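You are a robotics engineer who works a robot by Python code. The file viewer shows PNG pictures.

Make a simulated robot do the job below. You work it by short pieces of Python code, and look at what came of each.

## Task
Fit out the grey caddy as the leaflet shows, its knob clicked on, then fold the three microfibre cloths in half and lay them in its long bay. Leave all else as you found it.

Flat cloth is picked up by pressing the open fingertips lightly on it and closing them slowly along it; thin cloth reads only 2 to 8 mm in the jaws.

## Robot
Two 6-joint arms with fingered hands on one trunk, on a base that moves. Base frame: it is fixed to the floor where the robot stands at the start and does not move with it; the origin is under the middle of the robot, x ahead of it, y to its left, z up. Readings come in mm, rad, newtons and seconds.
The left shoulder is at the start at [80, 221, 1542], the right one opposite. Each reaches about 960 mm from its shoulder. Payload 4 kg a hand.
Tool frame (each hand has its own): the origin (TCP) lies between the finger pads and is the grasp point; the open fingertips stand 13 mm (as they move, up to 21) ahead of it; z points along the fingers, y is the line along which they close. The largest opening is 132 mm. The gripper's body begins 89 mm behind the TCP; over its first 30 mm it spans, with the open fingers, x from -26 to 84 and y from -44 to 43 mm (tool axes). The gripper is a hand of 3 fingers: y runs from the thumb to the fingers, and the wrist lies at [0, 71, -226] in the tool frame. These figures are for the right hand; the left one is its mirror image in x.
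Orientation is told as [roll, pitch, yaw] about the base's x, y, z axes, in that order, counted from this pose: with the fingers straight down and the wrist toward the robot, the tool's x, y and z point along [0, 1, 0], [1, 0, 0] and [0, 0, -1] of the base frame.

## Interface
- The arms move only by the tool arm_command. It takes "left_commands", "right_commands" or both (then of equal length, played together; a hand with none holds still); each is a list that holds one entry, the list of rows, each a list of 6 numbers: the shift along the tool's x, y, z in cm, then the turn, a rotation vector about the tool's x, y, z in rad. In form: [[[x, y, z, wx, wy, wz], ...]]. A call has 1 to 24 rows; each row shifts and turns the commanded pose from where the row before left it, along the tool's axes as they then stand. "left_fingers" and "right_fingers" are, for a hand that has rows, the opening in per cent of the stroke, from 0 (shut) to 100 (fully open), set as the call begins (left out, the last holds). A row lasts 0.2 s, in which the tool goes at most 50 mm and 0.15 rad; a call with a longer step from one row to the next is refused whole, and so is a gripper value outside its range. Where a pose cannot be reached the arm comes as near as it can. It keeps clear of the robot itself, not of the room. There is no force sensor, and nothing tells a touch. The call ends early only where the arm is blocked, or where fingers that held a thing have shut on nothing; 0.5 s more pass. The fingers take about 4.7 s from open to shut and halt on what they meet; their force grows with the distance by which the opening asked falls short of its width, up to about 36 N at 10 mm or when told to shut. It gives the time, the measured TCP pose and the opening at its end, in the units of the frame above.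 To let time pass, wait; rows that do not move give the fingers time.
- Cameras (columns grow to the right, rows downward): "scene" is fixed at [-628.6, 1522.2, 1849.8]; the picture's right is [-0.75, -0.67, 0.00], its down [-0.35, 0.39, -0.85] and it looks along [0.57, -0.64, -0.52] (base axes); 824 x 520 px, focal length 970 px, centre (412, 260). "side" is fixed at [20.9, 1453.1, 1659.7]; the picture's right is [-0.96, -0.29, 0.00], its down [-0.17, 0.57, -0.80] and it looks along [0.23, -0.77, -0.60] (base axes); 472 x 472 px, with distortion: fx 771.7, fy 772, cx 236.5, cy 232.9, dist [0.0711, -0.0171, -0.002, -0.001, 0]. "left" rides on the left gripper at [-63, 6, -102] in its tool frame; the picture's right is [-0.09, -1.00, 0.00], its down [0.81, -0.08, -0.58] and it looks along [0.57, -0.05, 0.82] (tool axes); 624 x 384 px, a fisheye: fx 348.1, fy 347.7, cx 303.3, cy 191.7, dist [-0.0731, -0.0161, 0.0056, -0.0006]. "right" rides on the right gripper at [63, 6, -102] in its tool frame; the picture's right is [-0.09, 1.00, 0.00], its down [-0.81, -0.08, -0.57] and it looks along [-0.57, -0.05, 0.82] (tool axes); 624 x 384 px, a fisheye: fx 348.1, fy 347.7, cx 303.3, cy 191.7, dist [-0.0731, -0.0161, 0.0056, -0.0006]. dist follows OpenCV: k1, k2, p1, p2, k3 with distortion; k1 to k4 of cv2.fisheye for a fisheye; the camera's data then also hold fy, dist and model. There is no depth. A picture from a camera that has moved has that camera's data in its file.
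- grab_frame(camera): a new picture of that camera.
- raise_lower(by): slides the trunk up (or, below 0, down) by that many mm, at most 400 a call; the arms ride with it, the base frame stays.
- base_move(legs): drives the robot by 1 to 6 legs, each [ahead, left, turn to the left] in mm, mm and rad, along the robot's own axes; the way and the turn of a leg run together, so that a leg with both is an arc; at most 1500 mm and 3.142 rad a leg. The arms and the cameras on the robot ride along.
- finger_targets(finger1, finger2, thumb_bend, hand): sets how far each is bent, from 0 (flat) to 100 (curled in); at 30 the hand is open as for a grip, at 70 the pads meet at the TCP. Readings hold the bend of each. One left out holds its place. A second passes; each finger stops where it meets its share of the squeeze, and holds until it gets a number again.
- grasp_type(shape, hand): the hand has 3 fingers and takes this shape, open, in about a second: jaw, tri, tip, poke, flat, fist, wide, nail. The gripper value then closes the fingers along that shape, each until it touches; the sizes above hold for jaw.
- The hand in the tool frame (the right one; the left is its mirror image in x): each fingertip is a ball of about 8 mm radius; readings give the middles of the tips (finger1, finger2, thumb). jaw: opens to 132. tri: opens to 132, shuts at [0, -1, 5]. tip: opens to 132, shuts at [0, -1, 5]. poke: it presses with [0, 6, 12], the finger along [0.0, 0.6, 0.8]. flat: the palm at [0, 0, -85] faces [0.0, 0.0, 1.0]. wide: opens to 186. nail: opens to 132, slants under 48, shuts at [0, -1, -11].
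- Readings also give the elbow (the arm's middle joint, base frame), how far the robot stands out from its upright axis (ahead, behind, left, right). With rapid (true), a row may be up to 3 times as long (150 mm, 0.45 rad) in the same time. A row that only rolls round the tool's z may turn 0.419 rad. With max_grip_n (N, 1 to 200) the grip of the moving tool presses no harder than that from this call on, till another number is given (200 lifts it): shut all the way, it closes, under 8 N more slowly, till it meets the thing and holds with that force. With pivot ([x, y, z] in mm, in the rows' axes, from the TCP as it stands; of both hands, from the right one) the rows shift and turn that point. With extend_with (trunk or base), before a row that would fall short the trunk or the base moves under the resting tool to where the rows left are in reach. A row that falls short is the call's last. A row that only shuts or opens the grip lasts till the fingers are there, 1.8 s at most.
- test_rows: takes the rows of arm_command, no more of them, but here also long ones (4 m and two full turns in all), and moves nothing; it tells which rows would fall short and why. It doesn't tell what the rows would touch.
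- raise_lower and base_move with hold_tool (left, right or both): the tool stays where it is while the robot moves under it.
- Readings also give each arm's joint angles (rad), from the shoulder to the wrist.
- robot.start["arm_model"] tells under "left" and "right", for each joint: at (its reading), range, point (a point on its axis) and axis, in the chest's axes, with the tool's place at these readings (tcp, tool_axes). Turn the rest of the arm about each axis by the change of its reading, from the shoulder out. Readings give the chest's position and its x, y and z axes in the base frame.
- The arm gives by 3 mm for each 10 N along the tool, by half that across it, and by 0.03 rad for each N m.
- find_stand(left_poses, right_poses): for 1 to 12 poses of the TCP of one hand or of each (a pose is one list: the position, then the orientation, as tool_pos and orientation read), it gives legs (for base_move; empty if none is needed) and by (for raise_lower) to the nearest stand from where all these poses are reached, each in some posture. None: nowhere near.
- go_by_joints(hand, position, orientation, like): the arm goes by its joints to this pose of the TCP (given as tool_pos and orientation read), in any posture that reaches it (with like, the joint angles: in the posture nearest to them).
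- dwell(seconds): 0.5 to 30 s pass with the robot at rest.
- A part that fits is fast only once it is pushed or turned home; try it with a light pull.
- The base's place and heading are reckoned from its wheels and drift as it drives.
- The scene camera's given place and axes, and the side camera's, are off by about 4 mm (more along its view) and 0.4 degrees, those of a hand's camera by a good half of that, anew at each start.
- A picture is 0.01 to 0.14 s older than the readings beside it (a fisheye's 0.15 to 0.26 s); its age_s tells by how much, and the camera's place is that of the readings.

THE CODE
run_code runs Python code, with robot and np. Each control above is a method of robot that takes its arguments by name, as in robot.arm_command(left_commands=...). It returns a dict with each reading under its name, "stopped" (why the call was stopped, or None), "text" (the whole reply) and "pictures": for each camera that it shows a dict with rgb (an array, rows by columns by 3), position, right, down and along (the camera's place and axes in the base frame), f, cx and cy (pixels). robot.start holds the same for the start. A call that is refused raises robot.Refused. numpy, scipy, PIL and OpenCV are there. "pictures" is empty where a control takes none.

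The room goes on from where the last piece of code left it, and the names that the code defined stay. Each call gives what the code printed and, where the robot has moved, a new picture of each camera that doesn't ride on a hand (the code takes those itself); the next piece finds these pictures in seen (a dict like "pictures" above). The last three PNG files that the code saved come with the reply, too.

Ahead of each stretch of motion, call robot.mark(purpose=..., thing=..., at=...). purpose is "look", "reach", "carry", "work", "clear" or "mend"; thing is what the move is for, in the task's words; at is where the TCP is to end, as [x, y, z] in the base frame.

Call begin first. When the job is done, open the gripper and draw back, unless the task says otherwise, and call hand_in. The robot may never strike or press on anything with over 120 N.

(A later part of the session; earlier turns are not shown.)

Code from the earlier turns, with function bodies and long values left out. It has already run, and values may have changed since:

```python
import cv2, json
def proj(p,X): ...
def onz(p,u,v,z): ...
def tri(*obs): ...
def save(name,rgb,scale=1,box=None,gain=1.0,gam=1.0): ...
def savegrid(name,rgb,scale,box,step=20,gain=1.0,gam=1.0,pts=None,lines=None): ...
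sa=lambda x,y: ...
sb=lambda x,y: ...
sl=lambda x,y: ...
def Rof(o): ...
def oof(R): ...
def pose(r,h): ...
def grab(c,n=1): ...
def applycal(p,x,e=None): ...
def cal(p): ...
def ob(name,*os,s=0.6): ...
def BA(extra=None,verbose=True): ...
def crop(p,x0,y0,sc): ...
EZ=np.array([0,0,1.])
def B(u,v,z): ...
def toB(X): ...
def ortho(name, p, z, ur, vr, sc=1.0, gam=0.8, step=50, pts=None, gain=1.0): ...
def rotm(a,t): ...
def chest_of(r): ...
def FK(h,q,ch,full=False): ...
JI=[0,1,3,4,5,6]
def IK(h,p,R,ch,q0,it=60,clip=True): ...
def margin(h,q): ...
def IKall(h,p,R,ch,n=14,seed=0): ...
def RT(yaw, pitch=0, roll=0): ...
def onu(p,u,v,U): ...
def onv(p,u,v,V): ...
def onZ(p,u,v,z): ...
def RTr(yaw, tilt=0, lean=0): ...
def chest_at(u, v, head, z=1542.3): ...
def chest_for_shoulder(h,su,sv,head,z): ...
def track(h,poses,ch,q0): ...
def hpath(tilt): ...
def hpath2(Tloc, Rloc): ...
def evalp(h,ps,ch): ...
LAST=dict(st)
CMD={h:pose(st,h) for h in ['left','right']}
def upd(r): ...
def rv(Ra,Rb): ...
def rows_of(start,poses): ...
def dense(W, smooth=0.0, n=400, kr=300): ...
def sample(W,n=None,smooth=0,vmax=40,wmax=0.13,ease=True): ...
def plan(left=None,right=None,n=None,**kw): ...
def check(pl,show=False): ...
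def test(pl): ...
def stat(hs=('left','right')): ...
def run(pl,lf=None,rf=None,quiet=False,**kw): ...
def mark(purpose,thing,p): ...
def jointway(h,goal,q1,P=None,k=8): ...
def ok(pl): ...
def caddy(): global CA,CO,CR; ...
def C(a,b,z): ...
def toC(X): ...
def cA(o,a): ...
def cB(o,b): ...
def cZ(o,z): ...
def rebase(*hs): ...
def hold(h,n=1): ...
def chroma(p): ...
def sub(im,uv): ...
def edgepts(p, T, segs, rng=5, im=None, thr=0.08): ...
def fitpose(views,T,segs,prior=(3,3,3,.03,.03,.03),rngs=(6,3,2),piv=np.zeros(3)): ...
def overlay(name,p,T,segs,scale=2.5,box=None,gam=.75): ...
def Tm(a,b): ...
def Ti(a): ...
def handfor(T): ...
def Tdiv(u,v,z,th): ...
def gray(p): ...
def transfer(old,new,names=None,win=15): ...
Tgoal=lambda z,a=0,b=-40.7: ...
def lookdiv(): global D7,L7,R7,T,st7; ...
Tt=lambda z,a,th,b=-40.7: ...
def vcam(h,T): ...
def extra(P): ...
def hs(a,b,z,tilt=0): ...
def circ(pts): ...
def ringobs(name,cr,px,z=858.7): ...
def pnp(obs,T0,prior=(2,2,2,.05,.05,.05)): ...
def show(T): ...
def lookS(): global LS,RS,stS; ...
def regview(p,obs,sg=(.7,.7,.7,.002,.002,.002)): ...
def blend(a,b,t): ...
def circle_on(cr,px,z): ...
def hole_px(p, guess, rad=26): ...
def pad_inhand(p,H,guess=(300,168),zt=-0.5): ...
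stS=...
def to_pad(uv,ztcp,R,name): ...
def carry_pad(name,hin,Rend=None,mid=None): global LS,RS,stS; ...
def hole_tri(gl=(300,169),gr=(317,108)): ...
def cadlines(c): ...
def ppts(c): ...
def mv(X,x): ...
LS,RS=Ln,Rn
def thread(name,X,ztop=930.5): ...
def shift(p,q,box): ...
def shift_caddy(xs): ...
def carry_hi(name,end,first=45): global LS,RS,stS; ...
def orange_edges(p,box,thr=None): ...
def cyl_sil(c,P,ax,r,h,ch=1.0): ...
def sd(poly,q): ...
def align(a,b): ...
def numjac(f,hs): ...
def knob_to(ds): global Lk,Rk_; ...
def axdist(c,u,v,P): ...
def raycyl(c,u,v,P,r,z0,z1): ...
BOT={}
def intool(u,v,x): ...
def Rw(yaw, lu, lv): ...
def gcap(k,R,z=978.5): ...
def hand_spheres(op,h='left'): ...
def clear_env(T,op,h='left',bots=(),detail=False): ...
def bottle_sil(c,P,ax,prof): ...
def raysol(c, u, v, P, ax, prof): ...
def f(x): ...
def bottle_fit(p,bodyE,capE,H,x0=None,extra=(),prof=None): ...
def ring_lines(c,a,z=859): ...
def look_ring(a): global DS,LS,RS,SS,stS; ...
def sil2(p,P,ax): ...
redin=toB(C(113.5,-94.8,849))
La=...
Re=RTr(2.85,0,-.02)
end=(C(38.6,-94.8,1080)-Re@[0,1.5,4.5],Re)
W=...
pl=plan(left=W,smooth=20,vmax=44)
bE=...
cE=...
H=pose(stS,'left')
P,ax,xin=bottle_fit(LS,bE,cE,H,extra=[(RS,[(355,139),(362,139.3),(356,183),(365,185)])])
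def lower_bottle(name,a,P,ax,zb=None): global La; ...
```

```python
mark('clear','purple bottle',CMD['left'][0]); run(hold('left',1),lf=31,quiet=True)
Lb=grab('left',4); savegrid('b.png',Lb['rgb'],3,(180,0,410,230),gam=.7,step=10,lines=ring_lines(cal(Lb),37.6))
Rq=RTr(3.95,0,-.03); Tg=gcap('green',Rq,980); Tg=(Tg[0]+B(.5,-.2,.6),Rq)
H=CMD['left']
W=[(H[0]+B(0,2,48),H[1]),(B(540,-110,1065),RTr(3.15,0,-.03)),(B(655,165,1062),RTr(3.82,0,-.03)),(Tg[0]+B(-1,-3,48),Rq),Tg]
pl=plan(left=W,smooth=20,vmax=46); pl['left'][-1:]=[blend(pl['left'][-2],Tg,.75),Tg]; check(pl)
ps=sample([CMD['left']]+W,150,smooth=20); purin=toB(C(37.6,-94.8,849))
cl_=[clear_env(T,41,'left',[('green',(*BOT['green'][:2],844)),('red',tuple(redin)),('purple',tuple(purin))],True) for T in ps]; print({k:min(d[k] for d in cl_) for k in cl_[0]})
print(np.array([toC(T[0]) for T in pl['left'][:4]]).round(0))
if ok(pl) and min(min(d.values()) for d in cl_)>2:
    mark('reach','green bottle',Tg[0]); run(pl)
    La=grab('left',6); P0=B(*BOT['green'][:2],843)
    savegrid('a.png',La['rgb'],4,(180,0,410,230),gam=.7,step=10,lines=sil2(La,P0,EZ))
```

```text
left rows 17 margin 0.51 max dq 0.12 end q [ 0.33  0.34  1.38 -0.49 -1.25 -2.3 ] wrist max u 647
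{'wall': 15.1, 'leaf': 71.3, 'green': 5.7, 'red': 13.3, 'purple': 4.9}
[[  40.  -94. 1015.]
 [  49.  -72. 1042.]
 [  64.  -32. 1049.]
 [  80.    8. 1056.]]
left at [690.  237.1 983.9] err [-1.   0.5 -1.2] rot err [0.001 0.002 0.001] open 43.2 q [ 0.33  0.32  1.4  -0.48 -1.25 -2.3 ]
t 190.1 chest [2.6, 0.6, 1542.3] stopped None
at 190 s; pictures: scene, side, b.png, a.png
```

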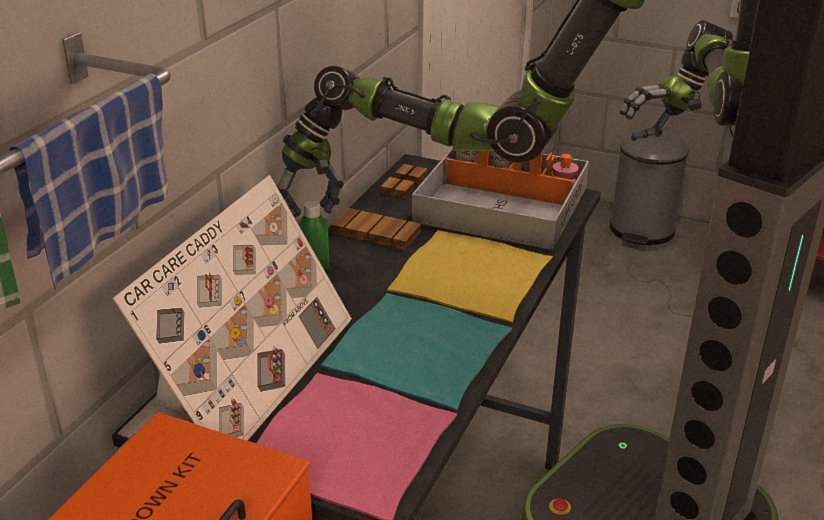

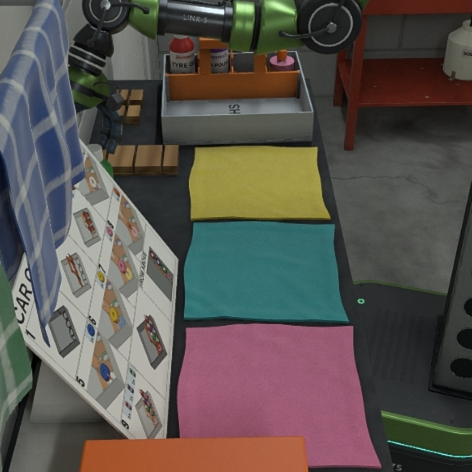

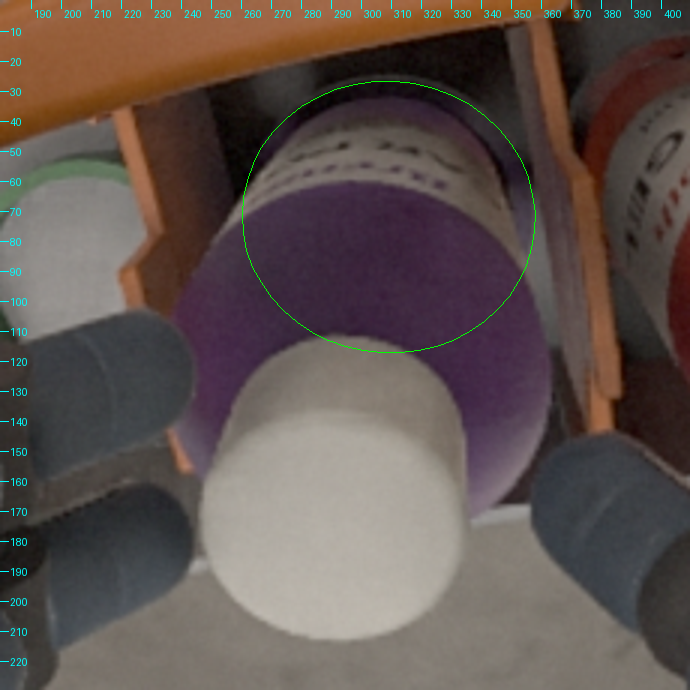

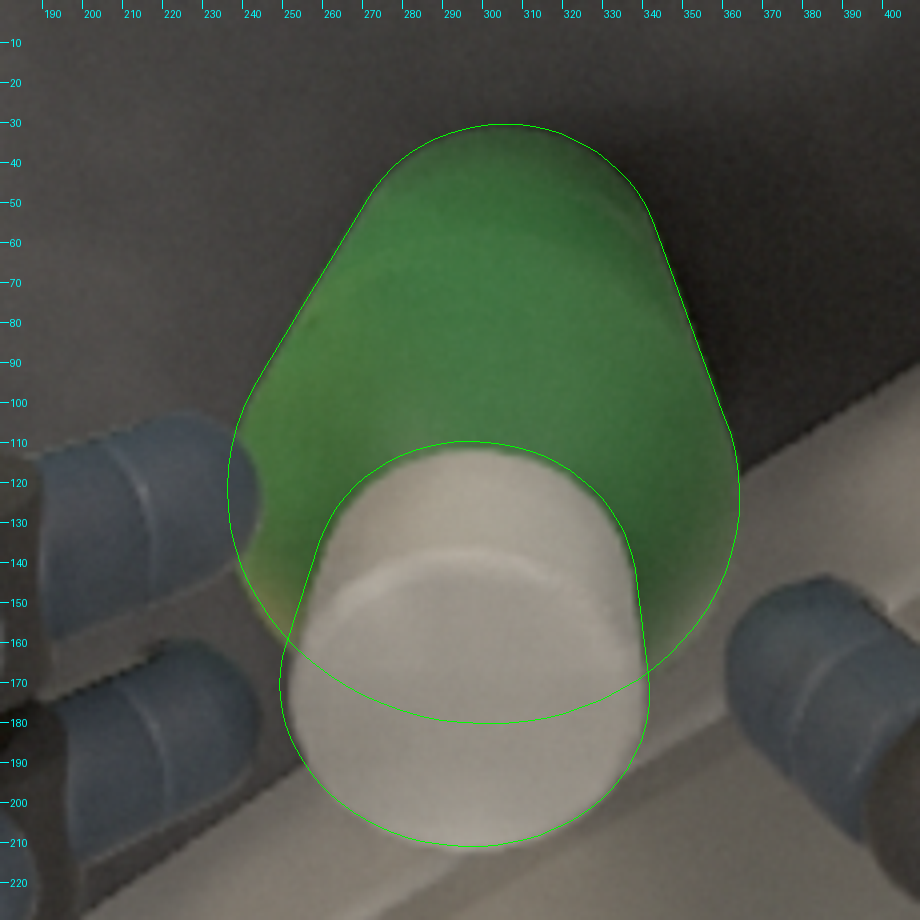

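```python
run(hold('left',2),lf=0,max_grip_n=22)
H=CMD['left']; Re=RTr(2.72,0,-.055)
end=(C(-37.8,-94.3,1080)-Re@[0,2.3,4.5],Re)
W=[(H[0]+B(-6,-5,45),H[1]),(B(610,120,1115),RTr(3.7,0,-.04)),(C(20,50,1165),RTr(3.05,0,-.05)),(C(-32,-85,1168),RTr(2.76,0,-.055)),(C(-36,-94,1125),Re),end]
pl=plan(left=W,smooth=20,vmax=44); pl['left'][-1:]=[blend(pl['left'][-2],end,.75),end]; check(pl)
print(np.array([toC(T[0]-[0,0,141]) for T in pl['left']]).round(0).tolist())
if 20<LAST['left_opening']<30 and ok(pl):
    mark('carry','green bottle',end[0]-[0,0,95]); run(pl); look_ring(-38.2)
```

```text
left at [690.  237.  983.9] err [-1.1  0.4 -1.2] rot err [0.001 0.002 0.001] open 22.0 q [ 0.33  0.32  1.4  -0.48 -1.25 -2.3 ]
t 192.0 chest [2.6, 0.6, 1542.3] stopped None
left rows 19 margin 0.20 max dq 0.14 end q [-0.8   0.33  1.69 -0.39 -1.5  -2.53] wrist max u 644
[[258.0, 400.0, 867.0], [244.0, 382.0, 901.0], [223.0, 353.0, 924.0], [202.0, 323.0, 947.0], [181.0, 294.0, 970.0], [158.0, 259.0, 980.0], [134.0, 224.0, 988.0], [111.0, 188.0, 995.0], [88.0, 153.0, 1002.0], [65.0, 118.0, 1010.0], [41.0, 82.0, 1017.0], [19.0, 46.0, 1024.0], [3.0, 6.0, 1025.0], [-12.0, -34.0, 1026.0], [-28.0, -74.0, 1027.0], [-35.0, -92.0, 993.0], [-36.0, -95.0, 961.0], [-36.0, -95.0, 948.0], [-36.0, -95.0, 943.0]]
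left at [ 409.5 -270.  1083.9] err [ 0.2  0.3 -0.5] rot err [0.001 0.006 0.002] open 22.0 q [-0.79  0.32  1.7  -0.39 -1.51 -2.52]
t 197.1 chest [2.4, -1.5, 1542.3] stopped None
at 197 s; pictures: scene, side, a.png, b.png
```

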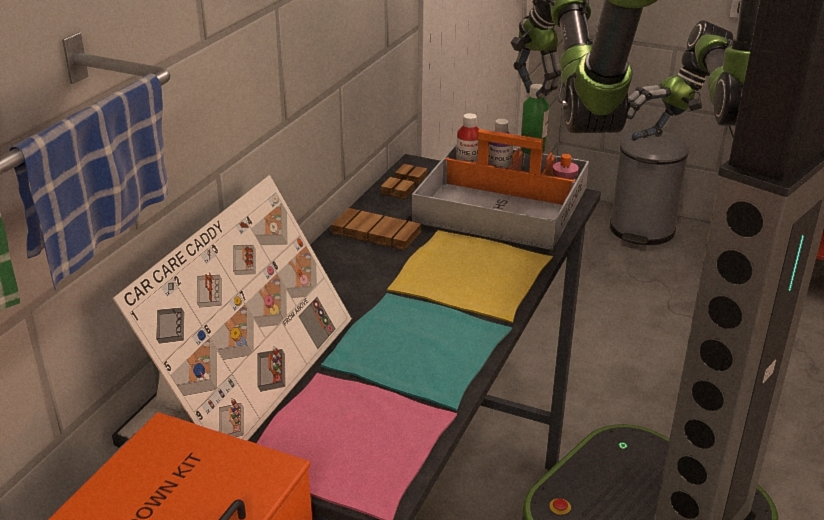

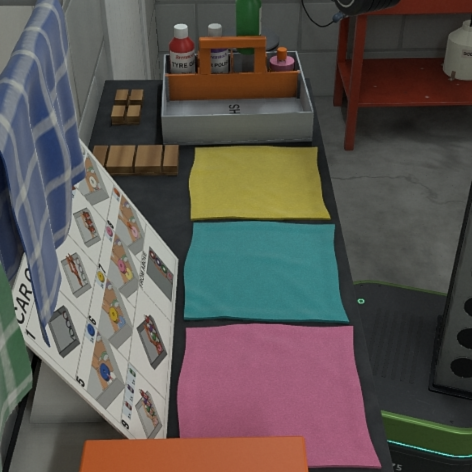

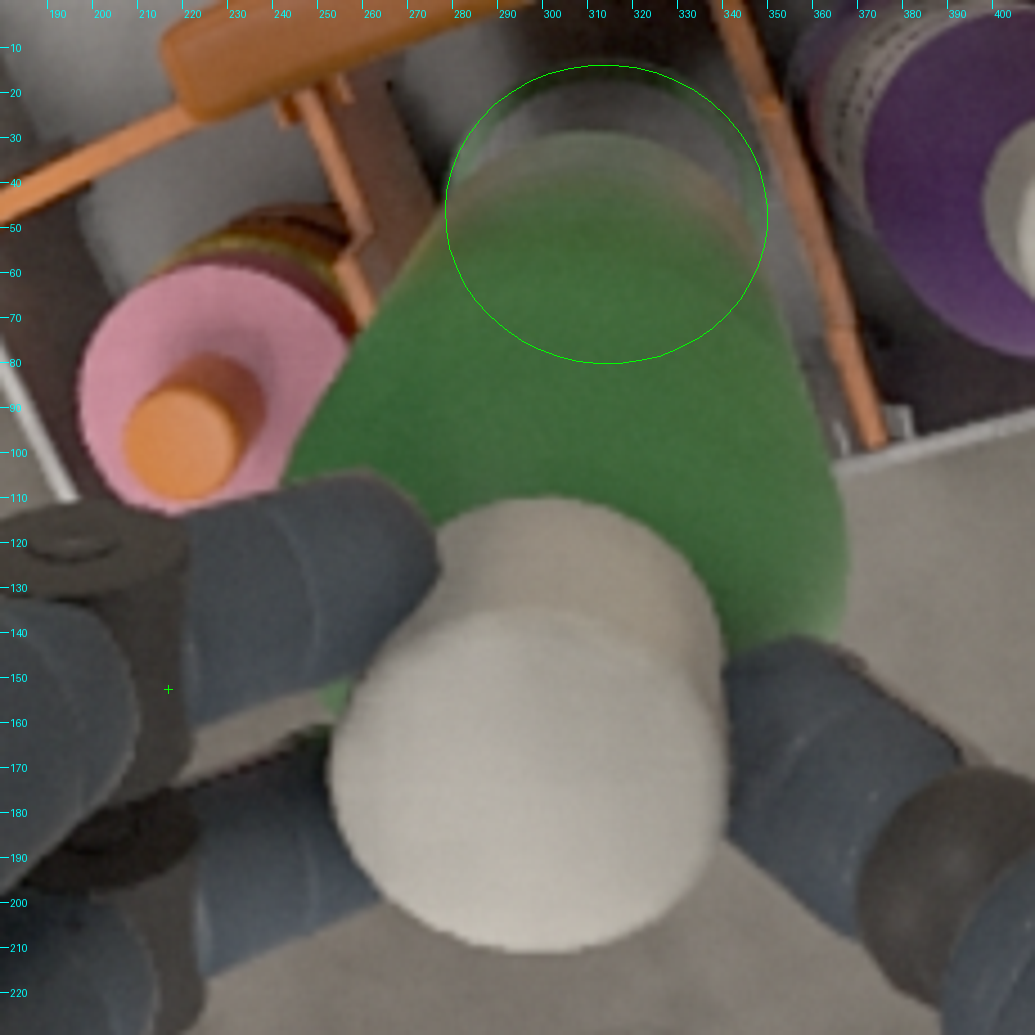

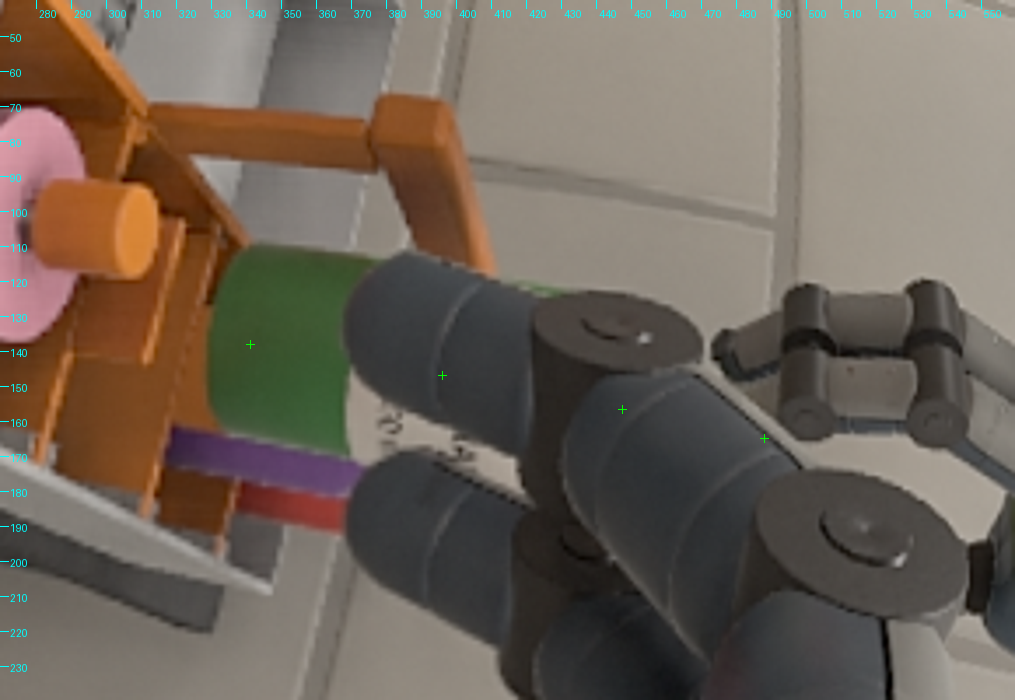

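```python
bE=[(242.5,104),(250,89),(260,73),(271,56),(282,41),(295,31.5),(311,28.5),(326,32),(339,42),(350,62),(357,82),(364,102),(368,122),(365.5,140)]
cE=[(252.3,172),(255,188),(265,201),(281,209),(298,211.2),(317,207),(333,194),(341.5,172),(340.3,148),(335.5,127),(322,114.5),(300,109.7),(279,114.5),(256,156)]
H=pose(stS,'left'); P,ax,xin=bottle_fit(LS,bE,cE,H,x0=[0,2,4.5,0,.05],extra=[(RS,[(345,109.5),(365,112.3),(338,162.5),(365,169)])])
savegrid('c.png',RS['rgb'],8,(315,95,425,190),gam=.7,step=10,lines=sil2(RS,P,ax))
if np.linalg.norm((P-C(-38.2,-94.8,0))[:2])<6: lower_bottle('green bottle',-38.2,P,ax)
```

```text
in hand [-0.222  1.423  4.421  0.009  0.053] res [-0.5 -0.4 -0.3 -0.3 -0.7  0.8  1.   0.1 -1.9 -1.  -0.3  0.5  0.5  0.7 -1.8  0.7  2.   1.2  0.2 -1.  -3.1 -2.1 -1.1  1.2  1.5  0.2  0.2 -2.8 -2.2
 -2.2 -3.3 -1.3 -0.1] bottom C [-37.3 -92.9 943.1] axis [ 0.004 -0.01   1.   ]
left at [ 407.4 -270.5  991.3] err [-0.4  0.4  1. ] rot err [-0.001  0.005  0.003] open 21.8 q [-0.8   0.26  1.52 -0.41 -1.27 -2.42]
t 198.8 chest [2.2, -1.4, 1542.3] stopped None
[[-12.3, 16.9, 4.8], [11.8, 18.0, 4.9], [0.9, -18.8, 3.1]]
at 199 s; pictures: scene, side, c.png, a.png
```

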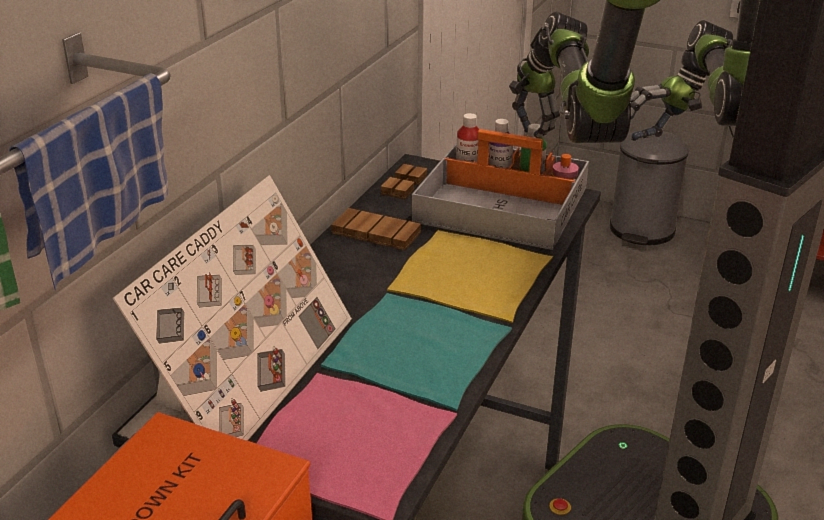

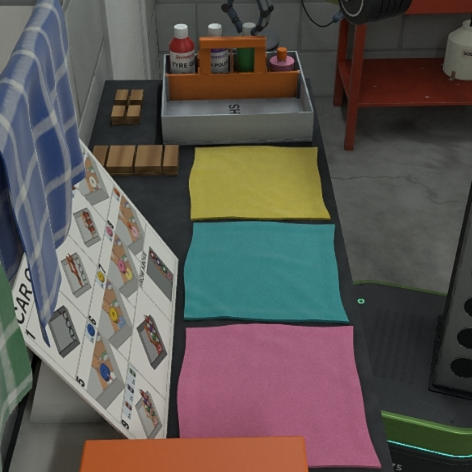

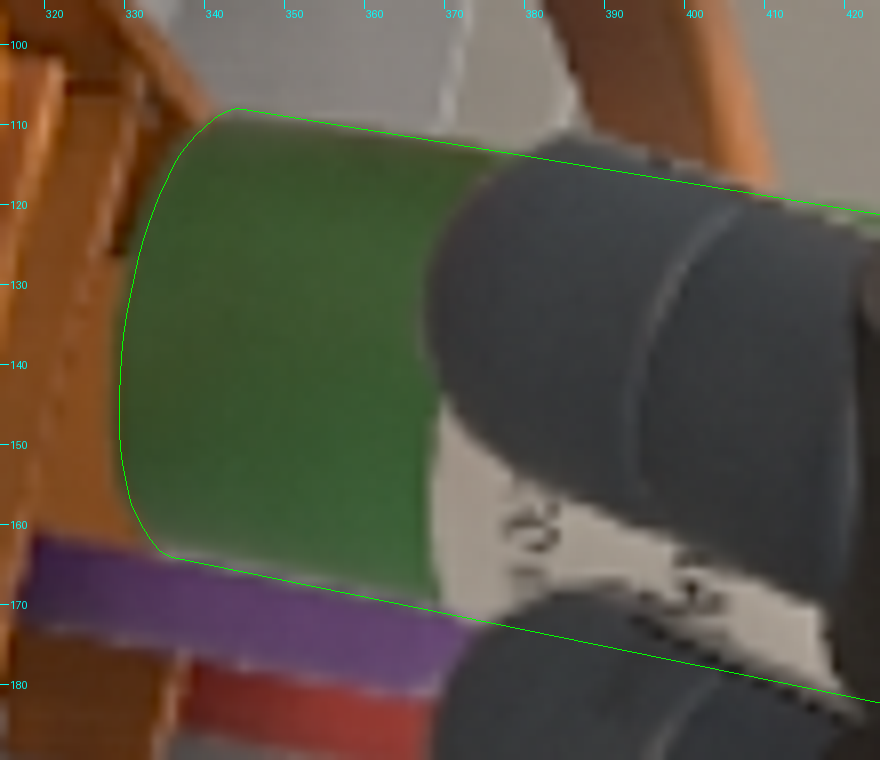

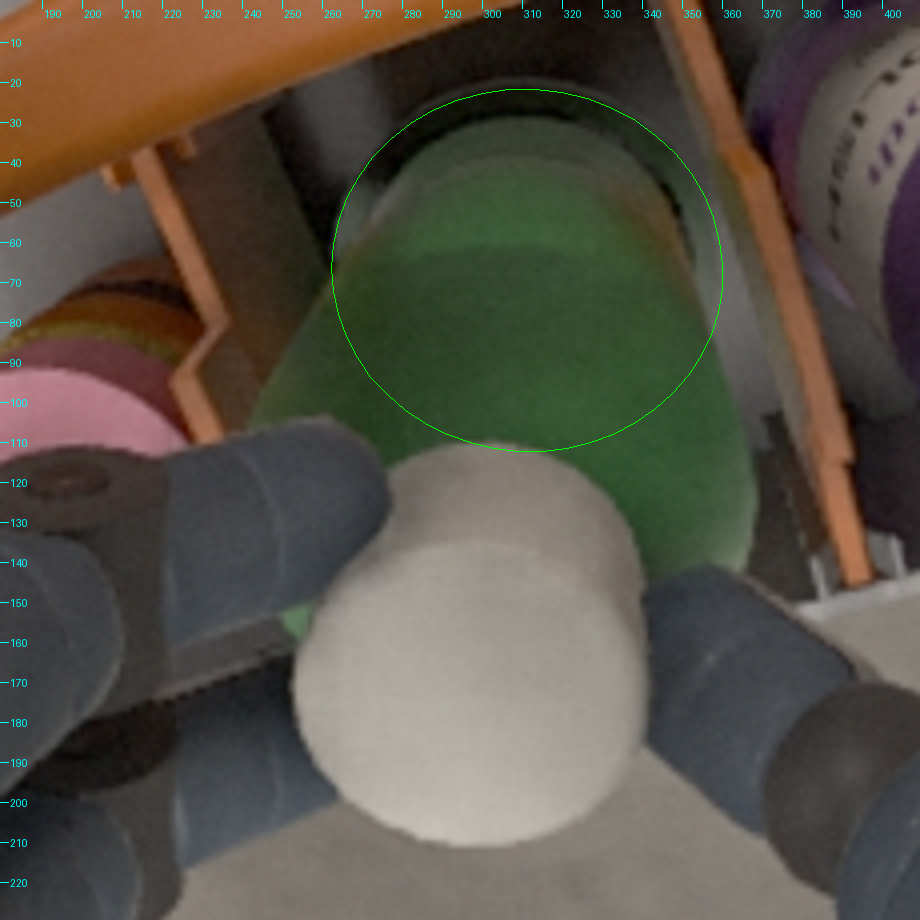

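```python
mark('clear','green bottle',CMD['left'][0]); run(hold('left',1),lf=30,quiet=True)
Lb=grab('left',4); Sm=grab('scene',10); Dm=grab('side',10)
savegrid('b.png',Lb['rgb'],3,(180,0,410,230),gam=.7,step=10,lines=ring_lines(cal(Lb),-38.2))
def cloth_mask(p,name):
    hsv=cv2.cvtColor(np.uint8(np.clip(p['rgb'],0,255)),cv2.COLOR_RGB2HSV).astype(int); h,s,v=hsv[...,0],hsv[...,1],hsv[...,2]
    lo,hi={'yellow':(19,36),'teal':(65,100),'pink':(158,179)}[name]
    m=((h>=lo)&(h<=hi)&(s>55)&(v>85)).astype(np.uint8); m=cv2.morphologyEx(m,cv2.MORPH_OPEN,np.ones((3,3)))
    n,l,st_,_=cv2.connectedComponentsWithStats(m); return (l==1+np.argmax(st_[1:,4])).astype(np.uint8)
CL={}
for nm in ['yellow','teal','pink']:
    m=cloth_mask(Dm,nm); cs,_=cv2.findContours(cv2.resize(m,None,fx=3,fy=3,interpolation=cv2.INTER_NEAREST),cv2.RETR_EXTERNAL,cv2.CHAIN_APPROX_NONE); q=(max(cs,key=len)[:,0]+.5)/3-.5
    Q=np.array([toB(onz(cal(Dm),u,v,846))[:2] for u,v in q]); cen=Q.mean(0); CL[nm]=Q
    cr_=[Q[np.argmax((Q-cen)@d)] for d in([1,1],[1,-1],[-1,-1],[-1,1])]; print(nm,np.round(cr_,0).tolist())
    for u in (305,355,405,455,505):
        w=Q[np.abs(Q[:,0]-u)<3]; print('   u',u,'v',w[w[:,1]<cen[1],1].mean().round(1),w[w[:,1]>cen[1],1].mean().round(1))
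    vm=np.mean([c_[1] for c_ in cr_]); w=Q[np.abs(Q[:,1]-vm)<4]; print('   mid v',vm.round(1),'u',w[w[:,0]<cen[0],0].mean().round(1),w[w[:,0]>cen[0],0].mean().round(1))
savegrid('a.png',Sm['rgb'],3,(380,180,824,520),gam=.6,step=20)
```

```text
yellow [[530.0, 246.0], [527.0, -2.0], [277.0, 2.0], [281.0, 253.0]]
   u 305 v 5.2 249.4
   u 355 v -0.4 247.9
   u 405 v -6.0 248.4
   u 455 v -4.4 241.7
   u 505 v -5.1 243.3
   mid v 124.9 u 283.4 536.2
teal [[535.0, 504.0], [524.0, 259.0], [274.0, 270.0], [286.0, 518.0]]
   u 305 v 268.7 516.6
   u 355 v 264.2 514.0
   u 405 v 257.9 510.4
   u 455 v 258.1 504.4
   u 505 v 259.6 505.2
   mid v 387.8 u 285.6 538.6
pink [[534.0, 729.0], [532.0, 527.0], [280.0, 530.0], [283.0, 782.0]]
   u 305 v 531.1 780.0
   u 355 v 527.9 778.8
   u 405 v 522.1 730.1
   u 455 v 520.6 730.3
   u 505 v 525.6 728.8
   mid v 642.1 u 286.8 540.3
at 200 s; pictures: scene, side, b.png, a.png
```

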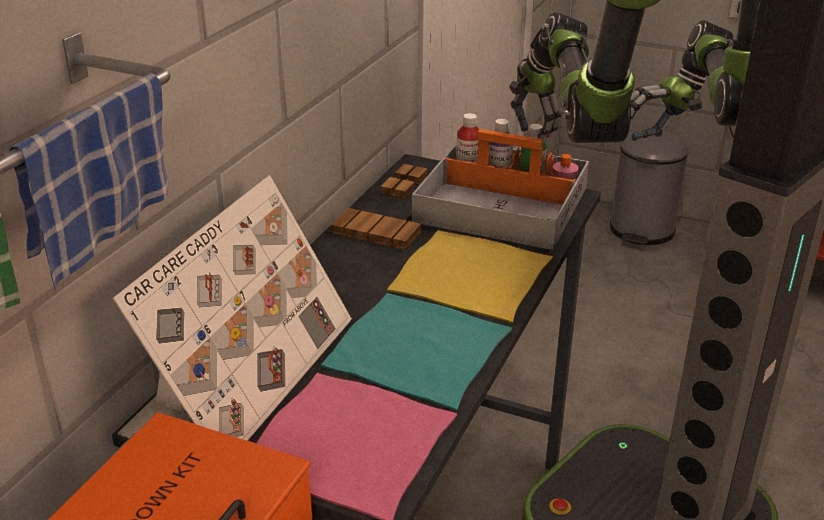

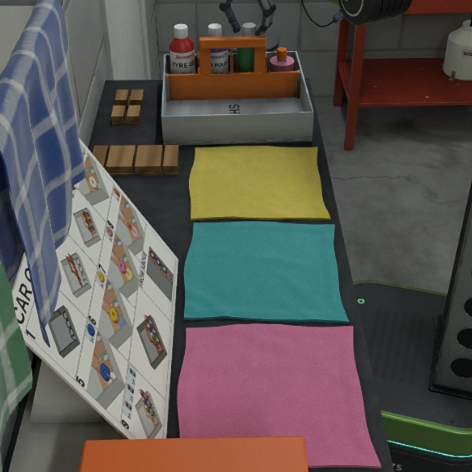

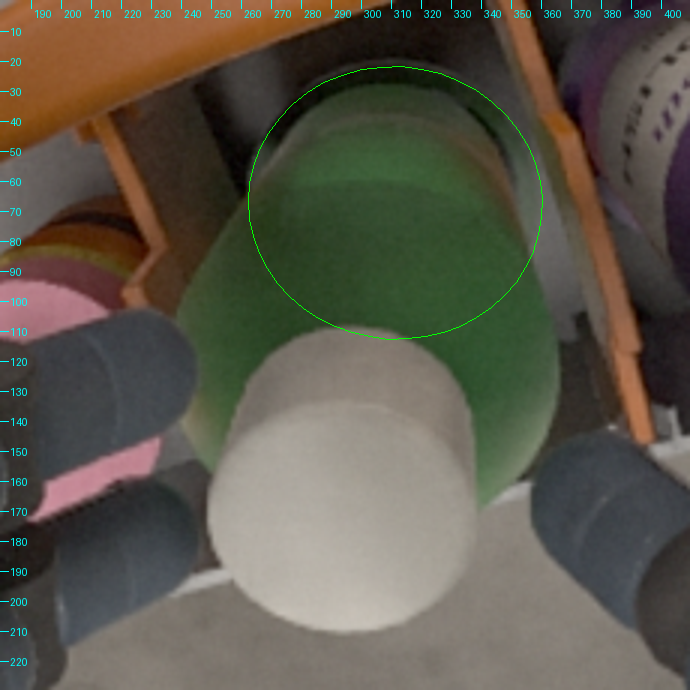

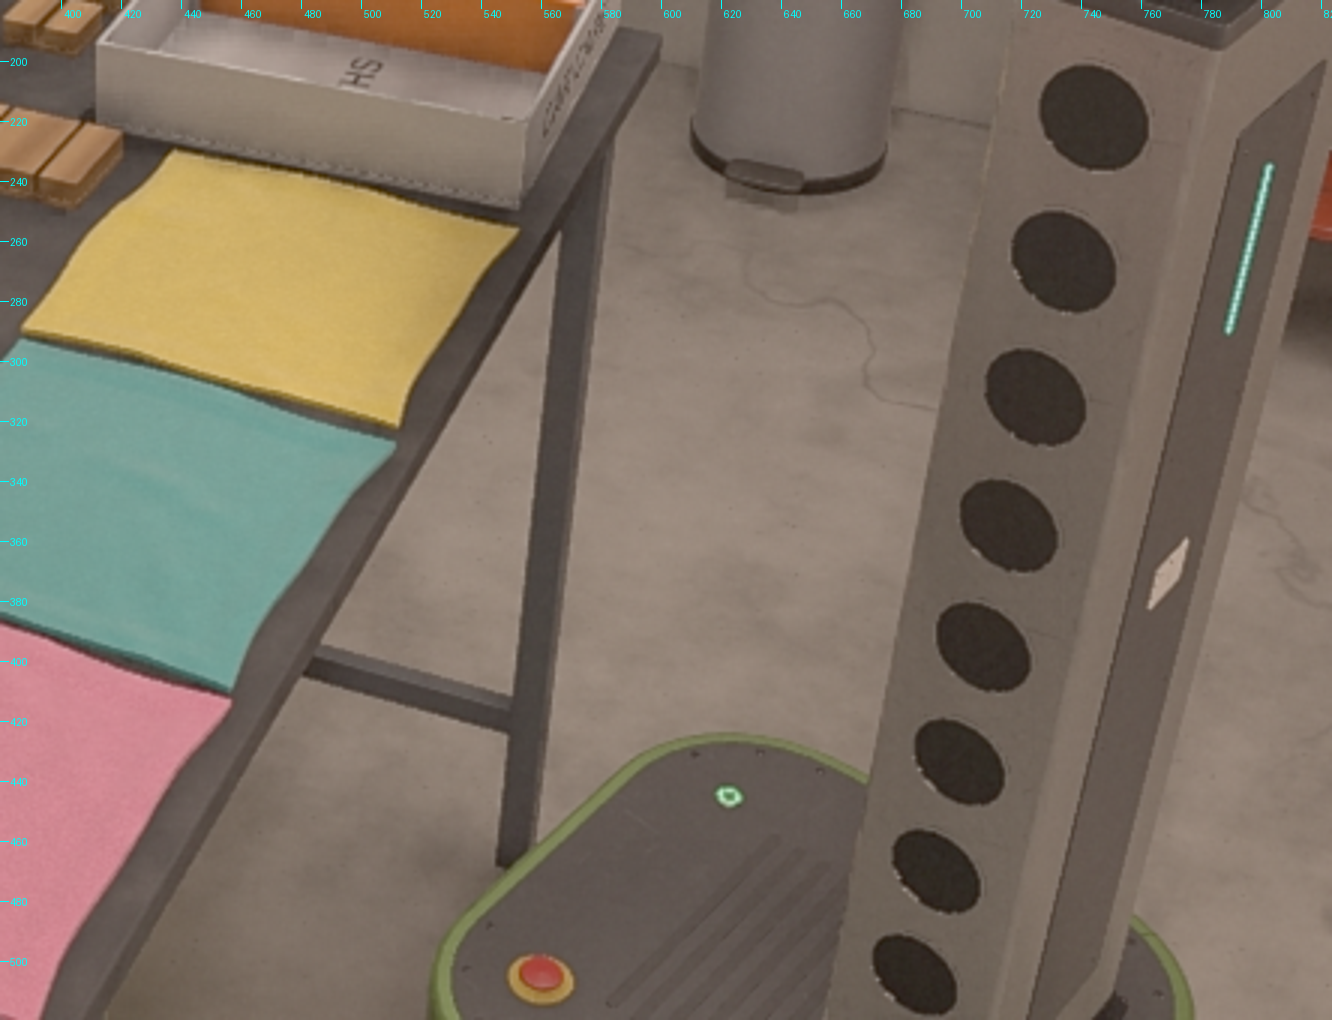

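```python
c=cal(Sm)
print('bench rear left',toB(onz(c,112,434,843)).round(0),'base pts',[toB(onz(c,u,v,z)).round(0) for z in(250,) for u,v in[(524,505),(545,467),(600,428),(640,425),(775,505)]])
print(LAST['stands out'],LAST['robot x, y, heading'],toB(np.array(LAST['chest position'])),LAST['trunk travel left (down, up)'])
VC={'yellow':(121,126),'teal':(383,391),'pink':(650,655)}
def sols(h,T,ch): return [q for q in IKall(h,*T,ch,8) if q[5]<0]
for h,yaws in(('left',(np.pi/2,3*np.pi/2)),('right',(-np.pi/2,np.pi/2))):
    for yaw in yaws:
        print(h,round(yaw,2))
        for nm,T in [('yel',B(509 if h=='left' else 309,123,857)),('bay',C(100 if h=='left' else -100,12,885)),('bay hi',C(100 if h=='left' else -100,130,1000))]:
            for bv in (0,150,300):
                S=sols(h,(T,RT(yaw)),chest_at(0,bv,0)); print('   ',nm,bv,[(q[JI].round(2).tolist(),round(margin(h,q),2)) for q in S])
```

```text
bench rear left [749. 784. 843.] base pts [array([263., 100., 250.]), array([255., -36., 250.]), array([ 169., -223.,  250.]), array([  81., -273.,  250.]), array([-254., -125.,  250.])]
[540.0, 290.0, 320.0, 480.0] [-2.2, -0.5, -0.003] [   1.395   -1.832 1542.3  ] [-795.0, 45.0]
left 1.57
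    yel 0 [([0.34, -0.03, 1.46, 0.7, -1.48, 1.46], np.float64(0.52))]
    yel 150 [([-0.05, 0.05, 1.38, 0.69, -1.22, 1.77], np.float64(0.78))]
    yel 300 [([-0.36, 0.27, 1.09, 0.65, -0.98, 1.98], np.float64(1.02))]
    bay 0 [([-0.29, 0.3, 1.14, 0.64, -1.09, 1.97], np.float64(0.92))]
    bay 150 [([-0.5, 0.83, 0.21, 0.8, -0.65, 1.83], np.float64(0.18))]
    bay 300 []
    bay hi 0 [([-0.06, 0.11, 1.72, 0.64, -1.54, 2.02], np.float64(0.47))]
    bay hi 150 [([-0.35, 0.32, 1.45, 0.55, -1.33, 2.22], np.float64(0.68))]
    bay hi 300 [([-0.54, 0.65, 0.91, 0.5, -1.05, 2.29], np.float64(0.71))]
left 4.71
    yel 0 [([-0.03, 0.04, 1.39, -0.65, -1.68, -1.21], np.float64(0.33))]
    yel 150 [([-0.35, 0.26, 1.11, -0.55, -1.8, -0.92], np.float64(0.2))]
    yel 300 []
    bay 0 [([-0.49, 0.72, 0.44, -0.46, -1.68, -0.69], np.float64(0.32))]
    bay 150 []
    bay 300 []
    bay hi 0 []
    bay hi 150 []
    bay hi 300 []
right -1.57
    yel 0 [([-1.08, 0.12, 1.29, 0.6, -0.97, 2.1], np.float64(0.79))]
    yel 150 [([-0.75, -0.11, 1.55, 0.68, -1.19, 1.82], np.float64(0.81))]
    yel 300 [([-0.28, -0.19, 1.62, 0.7, -1.49, 1.45], np.float64(0.51))]
    bay 0 [([-0.32, -0.12, 1.64, 0.7, -1.53, 1.54], np.float64(0.47))]
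    bay 150 [([0.11, -0.03, 1.55, 0.64, -1.8, 1.2], np.float64(0.21))]
    bay 300 [([0.42, 0.2, 1.27, 0.53, -1.93, 0.91], np.float64(0.08))]
    bay hi 0 [([-0.66, -0.07, 1.93, 0.65, -1.58, 2.01], np.float64(0.43))]
    bay hi 150 [([-0.22, -0.12, 1.98, 0.73, -1.85, 1.68], np.float64(0.16))]
    bay hi 300 []
right 1.57
    yel 0 [([-1.28, 0.5, 0.73, -0.39, -1.82, -0.59], np.float64(0.19))]
    yel 150 [([-1.07, 0.11, 1.31, -0.52, -1.89, -0.86], np.float64(0.12))]
    yel 300 [([-0.72, -0.12, 1.56, -0.64, -1.72, -1.17], np.float64(0.29))]
    bay 0 [([-0.72, -0.04, 1.56, -0.65, -1.78, -1.22], np.float64(0.22))]
    bay 150 [([-0.29, -0.12, 1.64, -0.7, -1.52, -1.56], np.float64(0.49))]
    bay 300 [([0.13, -0.02, 1.54, -0.66, -1.25, -1.89], np.float64(0.76))]
    bay hi 0 []
    bay hi 150 [([-0.64, -0.08, 1.94, -0.73, -1.99, -1.52], np.float64(0.01))]
    bay hi 300 [([-0.19, -0.12, 1.98, -0.7, -1.71, -1.85], np.float64(0.3))]
at 200 s; pictures: none, as the robot has not moved
```

```python
RL=RTr(np.pi/2,0,-.028); RR=RTr(-np.pi/2,0,-.028)
def box_d(X,lo,hi):
    d=np.maximum(np.maximum(lo-X,X-hi),0); return np.linalg.norm(d,axis=1)
CADBOX={'wallL':([-154,146,843],[154,150,910]),'wallR':([-154,-150,843],[154,-146,910]),'wallF':([-154,-150,843],[-150.7,150,910]),'wallB':([150.7,-150,843],[154,150,910]),
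 'div':([-150,-42.6,843],[150,-36.6,909]),'bar':([-72,-42.6,972],[72,-26,995]),'post1':([-72,-42.6,909],[-47,-33,995]),'post2':([47,-42.6,909],[72,-33,995]),
 'tabs':([-79,-115,843],[79,-75,931]),'knob':([-142,-124,843],[-85,-66,941]),'bodies':([-66,-123,843],[142,-67,965]),'caps':([-54,-110,965],[129,-79,997])}
def clear_caddy(T,op,h,skip=()):
    S=hand_spheres(op,h); X=T[0]+S[:,:3]@T[1].T; X=(X-CO)@CR
    return {k:float((box_d(X,np.array(a),np.array(b))-S[:,3]).min()) for k,(a,b) in CADBOX.items() if k not in skip}
def arm_spheres(h,q,ch,op):
    t,R,P,Ax=FK(h,q,ch,True); S=hand_spheres(op,h); out=[np.c_[t+S[:,:3]@R.T,S[:,3]]]
    for a,b,r in((P[1],P[3],58),(P[3],P[5],50)): out.append(np.array([[*(a+(b-a)*k),r] for k in np.linspace(0,1,9)]))
    return np.vstack(out)
def check2(pl,op=40,ch=None,q0=None,show=False,first=0):
    ch=chest_of(LAST) if ch is None else ch; Q={h:track(h,pl[h],ch,LAST[h+'_joint angles'] if q0 is None else q0[h]) for h in pl}
    if any(v is None for v in Q.values()): print('IK fails',{h:v is None for h,v in Q.items()}); return None
    dm=[]
    for i in range(len(Q['left'])):
        a,b=arm_spheres('left',Q['left'][i],ch,op),arm_spheres('right',Q['right'][i],ch,op)
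        dm.append((np.linalg.norm(a[:,None,:3]-b[None,:,:3],axis=2)-a[:,None,3]-b[None,:,3]).min())
    print('arm-arm %.0f at row %d of %d'%(min(dm),np.argmin(dm),len(dm)))
    for h in pl:
        cc=[clear_caddy(T,op,h) for T in pl[h][first:]]; mn={k:round(min(c_[k] for c_ in cc)) for k in cc[0]}
        print(h,'margin %.2f'%min(margin(h,q) for q in Q[h]),'max dq %.2f'%np.abs(np.diff(Q[h],axis=0)).max(),'end',Q[h][-1][JI].round(2),{k:v for k,v in mn.items() if v<40},'wall/leaf',round(min(clear_env(T,op,h) for T in pl[h])))
        if show:
            for T,q in zip(pl[h],Q[h]): print('   ',toB(T[0]).round(0),toB(T[1][:,2]).round(2),q[JI].round(2))
    return Q
ch=chest_of(LAST)
gL=(B(508,119.3,900),RL); gR=(B(312,126.8,900),RR)
qL=sols('left',gL,ch)[0]; qR=sols('right',gR,ch)[0]
def way(h,Wp,goal,q1,n,t0=0.0,t1=1.0):
    P,_=dense([(w,np.eye(3)) for w in [CMD[h][0]]+Wp+[goal[0]]],35); q0=np.array(LAST[h+'_joint angles']); out=[]
    for i in range(1,n+1):
        s=i/n; s=.5*(s+(3*s*s-2*s**3)); k=np.clip((s-t0)/(t1-t0),0,1)
        R=FK(h,q0+(q1-q0)*k,ch)[1]; u,_,vt=np.linalg.svd(R); R=u@vt
        if k==0: R=CMD[h][1]
        if k==1: R=goal[1]
        out.append((np.array([np.interp(s,np.linspace(0,1,len(P)),P[:,j]) for j in range(3)]),R))
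    return out
n=24
pl={'left':way('left',[CMD['left'][0]+[0,0,62],B(455,-100,1050),B(500,70,985)],gL,qL,n,.07,.98),'right':way('right',[B(225,-200,1030),B(250,-20,1010),B(295,95,955)],gR,qR,n,0,.98)}
Q=check2(pl,show=True,first=2)
for h in pl: r_=np.array(rows_of(CMD[h],pl[h])); print(h,np.linalg.norm(r_[:,:3],axis=1).max(),np.linalg.norm(r_[:,3:],axis=1).max())
```

```text
arm-arm 16 at row 20 of 24
left margin 0.35 max dq 0.26 end [ 0.32 -0.04  1.61  0.67 -1.57  1.57] {'bar': 32, 'post1': 39, 'caps': 22} wall/leaf 162
    [ 408. -271. 1003.] [-0.05  0.01 -1.  ] [-0.8   0.27  1.53 -0.41 -1.29 -2.43]
    [ 408. -271. 1017.] [-0.05  0.01 -1.  ] [-0.8   0.27  1.56 -0.41 -1.33 -2.45]
    [ 408. -270. 1034.] [-0.08 -0.03 -1.  ] [-0.78  0.28  1.61 -0.38 -1.38 -2.41]
    [ 409. -265. 1048.] [-0.15 -0.13 -0.98] [-0.73  0.26  1.67 -0.34 -1.45 -2.26]
    [ 414. -249. 1052.] [-0.2  -0.26 -0.95] [-0.67  0.22  1.74 -0.29 -1.49 -2.1 ]
    [ 420. -228. 1052.] [-0.22 -0.39 -0.9 ] [-0.59  0.15  1.82 -0.23 -1.52 -1.93]
    [ 426. -205. 1051.] [-0.2  -0.52 -0.83] [-0.52  0.08  1.88 -0.17 -1.54 -1.74]
    [ 433. -181. 1051.] [-0.14 -0.64 -0.76] [-0.44  0.    1.95 -0.11 -1.56 -1.53]
    [ 440. -156. 1051.] [-0.03 -0.72 -0.69] [-0.36 -0.07  2.   -0.05 -1.57 -1.32]
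    [ 447. -130. 1050.] [ 0.1  -0.77 -0.63] [-0.29 -0.14  2.05  0.01 -1.58 -1.09]
    [ 454. -104. 1049.] [ 0.24 -0.78 -0.58] [-0.23 -0.21  2.09  0.07 -1.59 -0.85]
    [ 461.  -79. 1042.] [ 0.39 -0.73 -0.56] [-0.18 -0.26  2.11  0.12 -1.59 -0.6 ]
    [ 467.  -54. 1032.] [ 0.52 -0.65 -0.56] [-0.15 -0.3   2.11  0.17 -1.58 -0.34]
    [ 474.  -29. 1023.] [ 0.61 -0.53 -0.59] [-0.11 -0.33  2.11  0.23 -1.58 -0.08]
    [ 480.   -5. 1014.] [ 0.66 -0.39 -0.64] [-0.07 -0.33  2.1   0.28 -1.59  0.17]
    [ 486.   18. 1005.] [ 0.67 -0.26 -0.7 ] [-0.03 -0.32  2.09  0.34 -1.61  0.42]
    [492.  41. 996.] [ 0.62 -0.14 -0.77] [ 0.02 -0.29  2.07  0.4  -1.63  0.64]
    [498.  62. 987.] [ 0.55 -0.04 -0.84] [ 0.08 -0.25  2.03  0.45 -1.65  0.85]
    [501.  77. 972.] [ 0.44  0.02 -0.9 ] [ 0.13 -0.21  1.97  0.5  -1.65  1.05]
    [503.  88. 955.] [ 0.33  0.06 -0.94] [ 0.17 -0.17  1.89  0.55 -1.64  1.22]
    [504.  97. 938.] [ 0.21  0.07 -0.97] [ 0.21 -0.13  1.81  0.59 -1.62  1.37]
    [506. 106. 923.] [ 0.11  0.06 -0.99] [ 0.26 -0.09  1.73  0.63 -1.6   1.49]
    [507. 113. 911.] [ 0.01  0.03 -1.  ] [ 0.3  -0.05  1.65  0.67 -1.58  1.59]
    [508. 119. 900.] [-0.    0.03 -1.  ] [ 0.32 -0.04  1.61  0.67 -1.57  1.57]
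right margin 0.19 max dq 0.50 end [-1.09  0.13  1.41  0.53 -1.1   2.2 ] {} wall/leaf 296
    [ 210. -336. 1010.] [ 0.65  0.61 -0.45] [ 0.89 -0.4   2.06  0.38 -1.82 -1.89]
    [ 212. -321. 1012.] [ 0.67  0.58 -0.45] [ 0.86 -0.45  2.1   0.38 -1.8  -1.8 ]
    [ 213. -304. 1015.] [ 0.7   0.55 -0.46] [ 0.83 -0.51  2.14  0.38 -1.78 -1.7 ]
    [ 216. -285. 1017.] [ 0.73  0.5  -0.46] [ 0.78 -0.57  2.19  0.38 -1.75 -1.57]
    [ 218. -264. 1021.] [ 0.76  0.45 -0.47] [ 0.7  -0.64  2.23  0.39 -1.7  -1.41]
    [ 220. -241. 1024.] [ 0.78  0.4  -0.48] [ 0.58 -0.72  2.28  0.4  -1.63 -1.21]
    [ 223. -217. 1027.] [ 0.8   0.34 -0.5 ] [ 0.38 -0.79  2.31  0.42 -1.54 -0.93]
    [ 226. -192. 1029.] [ 0.81  0.28 -0.51] [ 0.07 -0.84  2.34  0.41 -1.4  -0.54]
    [ 230. -166. 1026.] [ 0.81  0.22 -0.54] [-0.33 -0.85  2.34  0.36 -1.25 -0.05]
    [ 233. -140. 1023.] [ 0.81  0.16 -0.57] [-0.69 -0.81  2.33  0.27 -1.16  0.45]
    [ 237. -113. 1020.] [ 0.79  0.1  -0.6 ] [-0.94 -0.75  2.32  0.18 -1.15  0.84]
    [ 241.  -85. 1017.] [ 0.77  0.05 -0.64] [-1.09 -0.66  2.29  0.14 -1.17  1.14]
    [ 245.  -58. 1014.] [ 0.73  0.01 -0.68] [-1.18 -0.57  2.26  0.12 -1.2   1.36]
    [ 249.  -31. 1011.] [ 0.68 -0.03 -0.73] [-1.22 -0.48  2.21  0.12 -1.23  1.54]
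    [ 256.   -6. 1003.] [ 0.62 -0.06 -0.78] [-1.24 -0.4   2.15  0.14 -1.25  1.67]
    [264.  16. 993.] [ 0.55 -0.07 -0.83] [-1.23 -0.31  2.08  0.18 -1.25  1.78]
    [273.  38. 982.] [ 0.48 -0.08 -0.87] [-1.21 -0.23  2.    0.22 -1.24  1.88]
    [281.  59. 972.] [ 0.4  -0.08 -0.91] [-1.19 -0.16  1.92  0.27 -1.23  1.97]
    [288.  78. 963.] [ 0.31 -0.08 -0.95] [-1.17 -0.09  1.83  0.32 -1.22  2.05]
    [295.  94. 952.] [ 0.23 -0.07 -0.97] [-1.15 -0.03  1.74  0.37 -1.2   2.11]
    [300. 105. 937.] [ 0.15 -0.05 -0.99] [-1.13  0.02  1.65  0.42 -1.18  2.16]
    [305. 113. 923.] [ 0.08 -0.04 -1.  ] [-1.11  0.07  1.56  0.47 -1.15  2.19]
    [309. 121. 910.] [ 0.01 -0.03 -1.  ] [-1.09  0.11  1.47  0.51 -1.13  2.21]
    [312. 127. 900.] [ 0.   -0.03 -1.  ] [-1.09  0.13  1.41  0.53 -1.1   2.2 ]
left 2.731712475315711 0.3044853623603653
right 2.779425866045314 0.1345782829780525
at 200 s; pictures: none, as the robot has not moved
```

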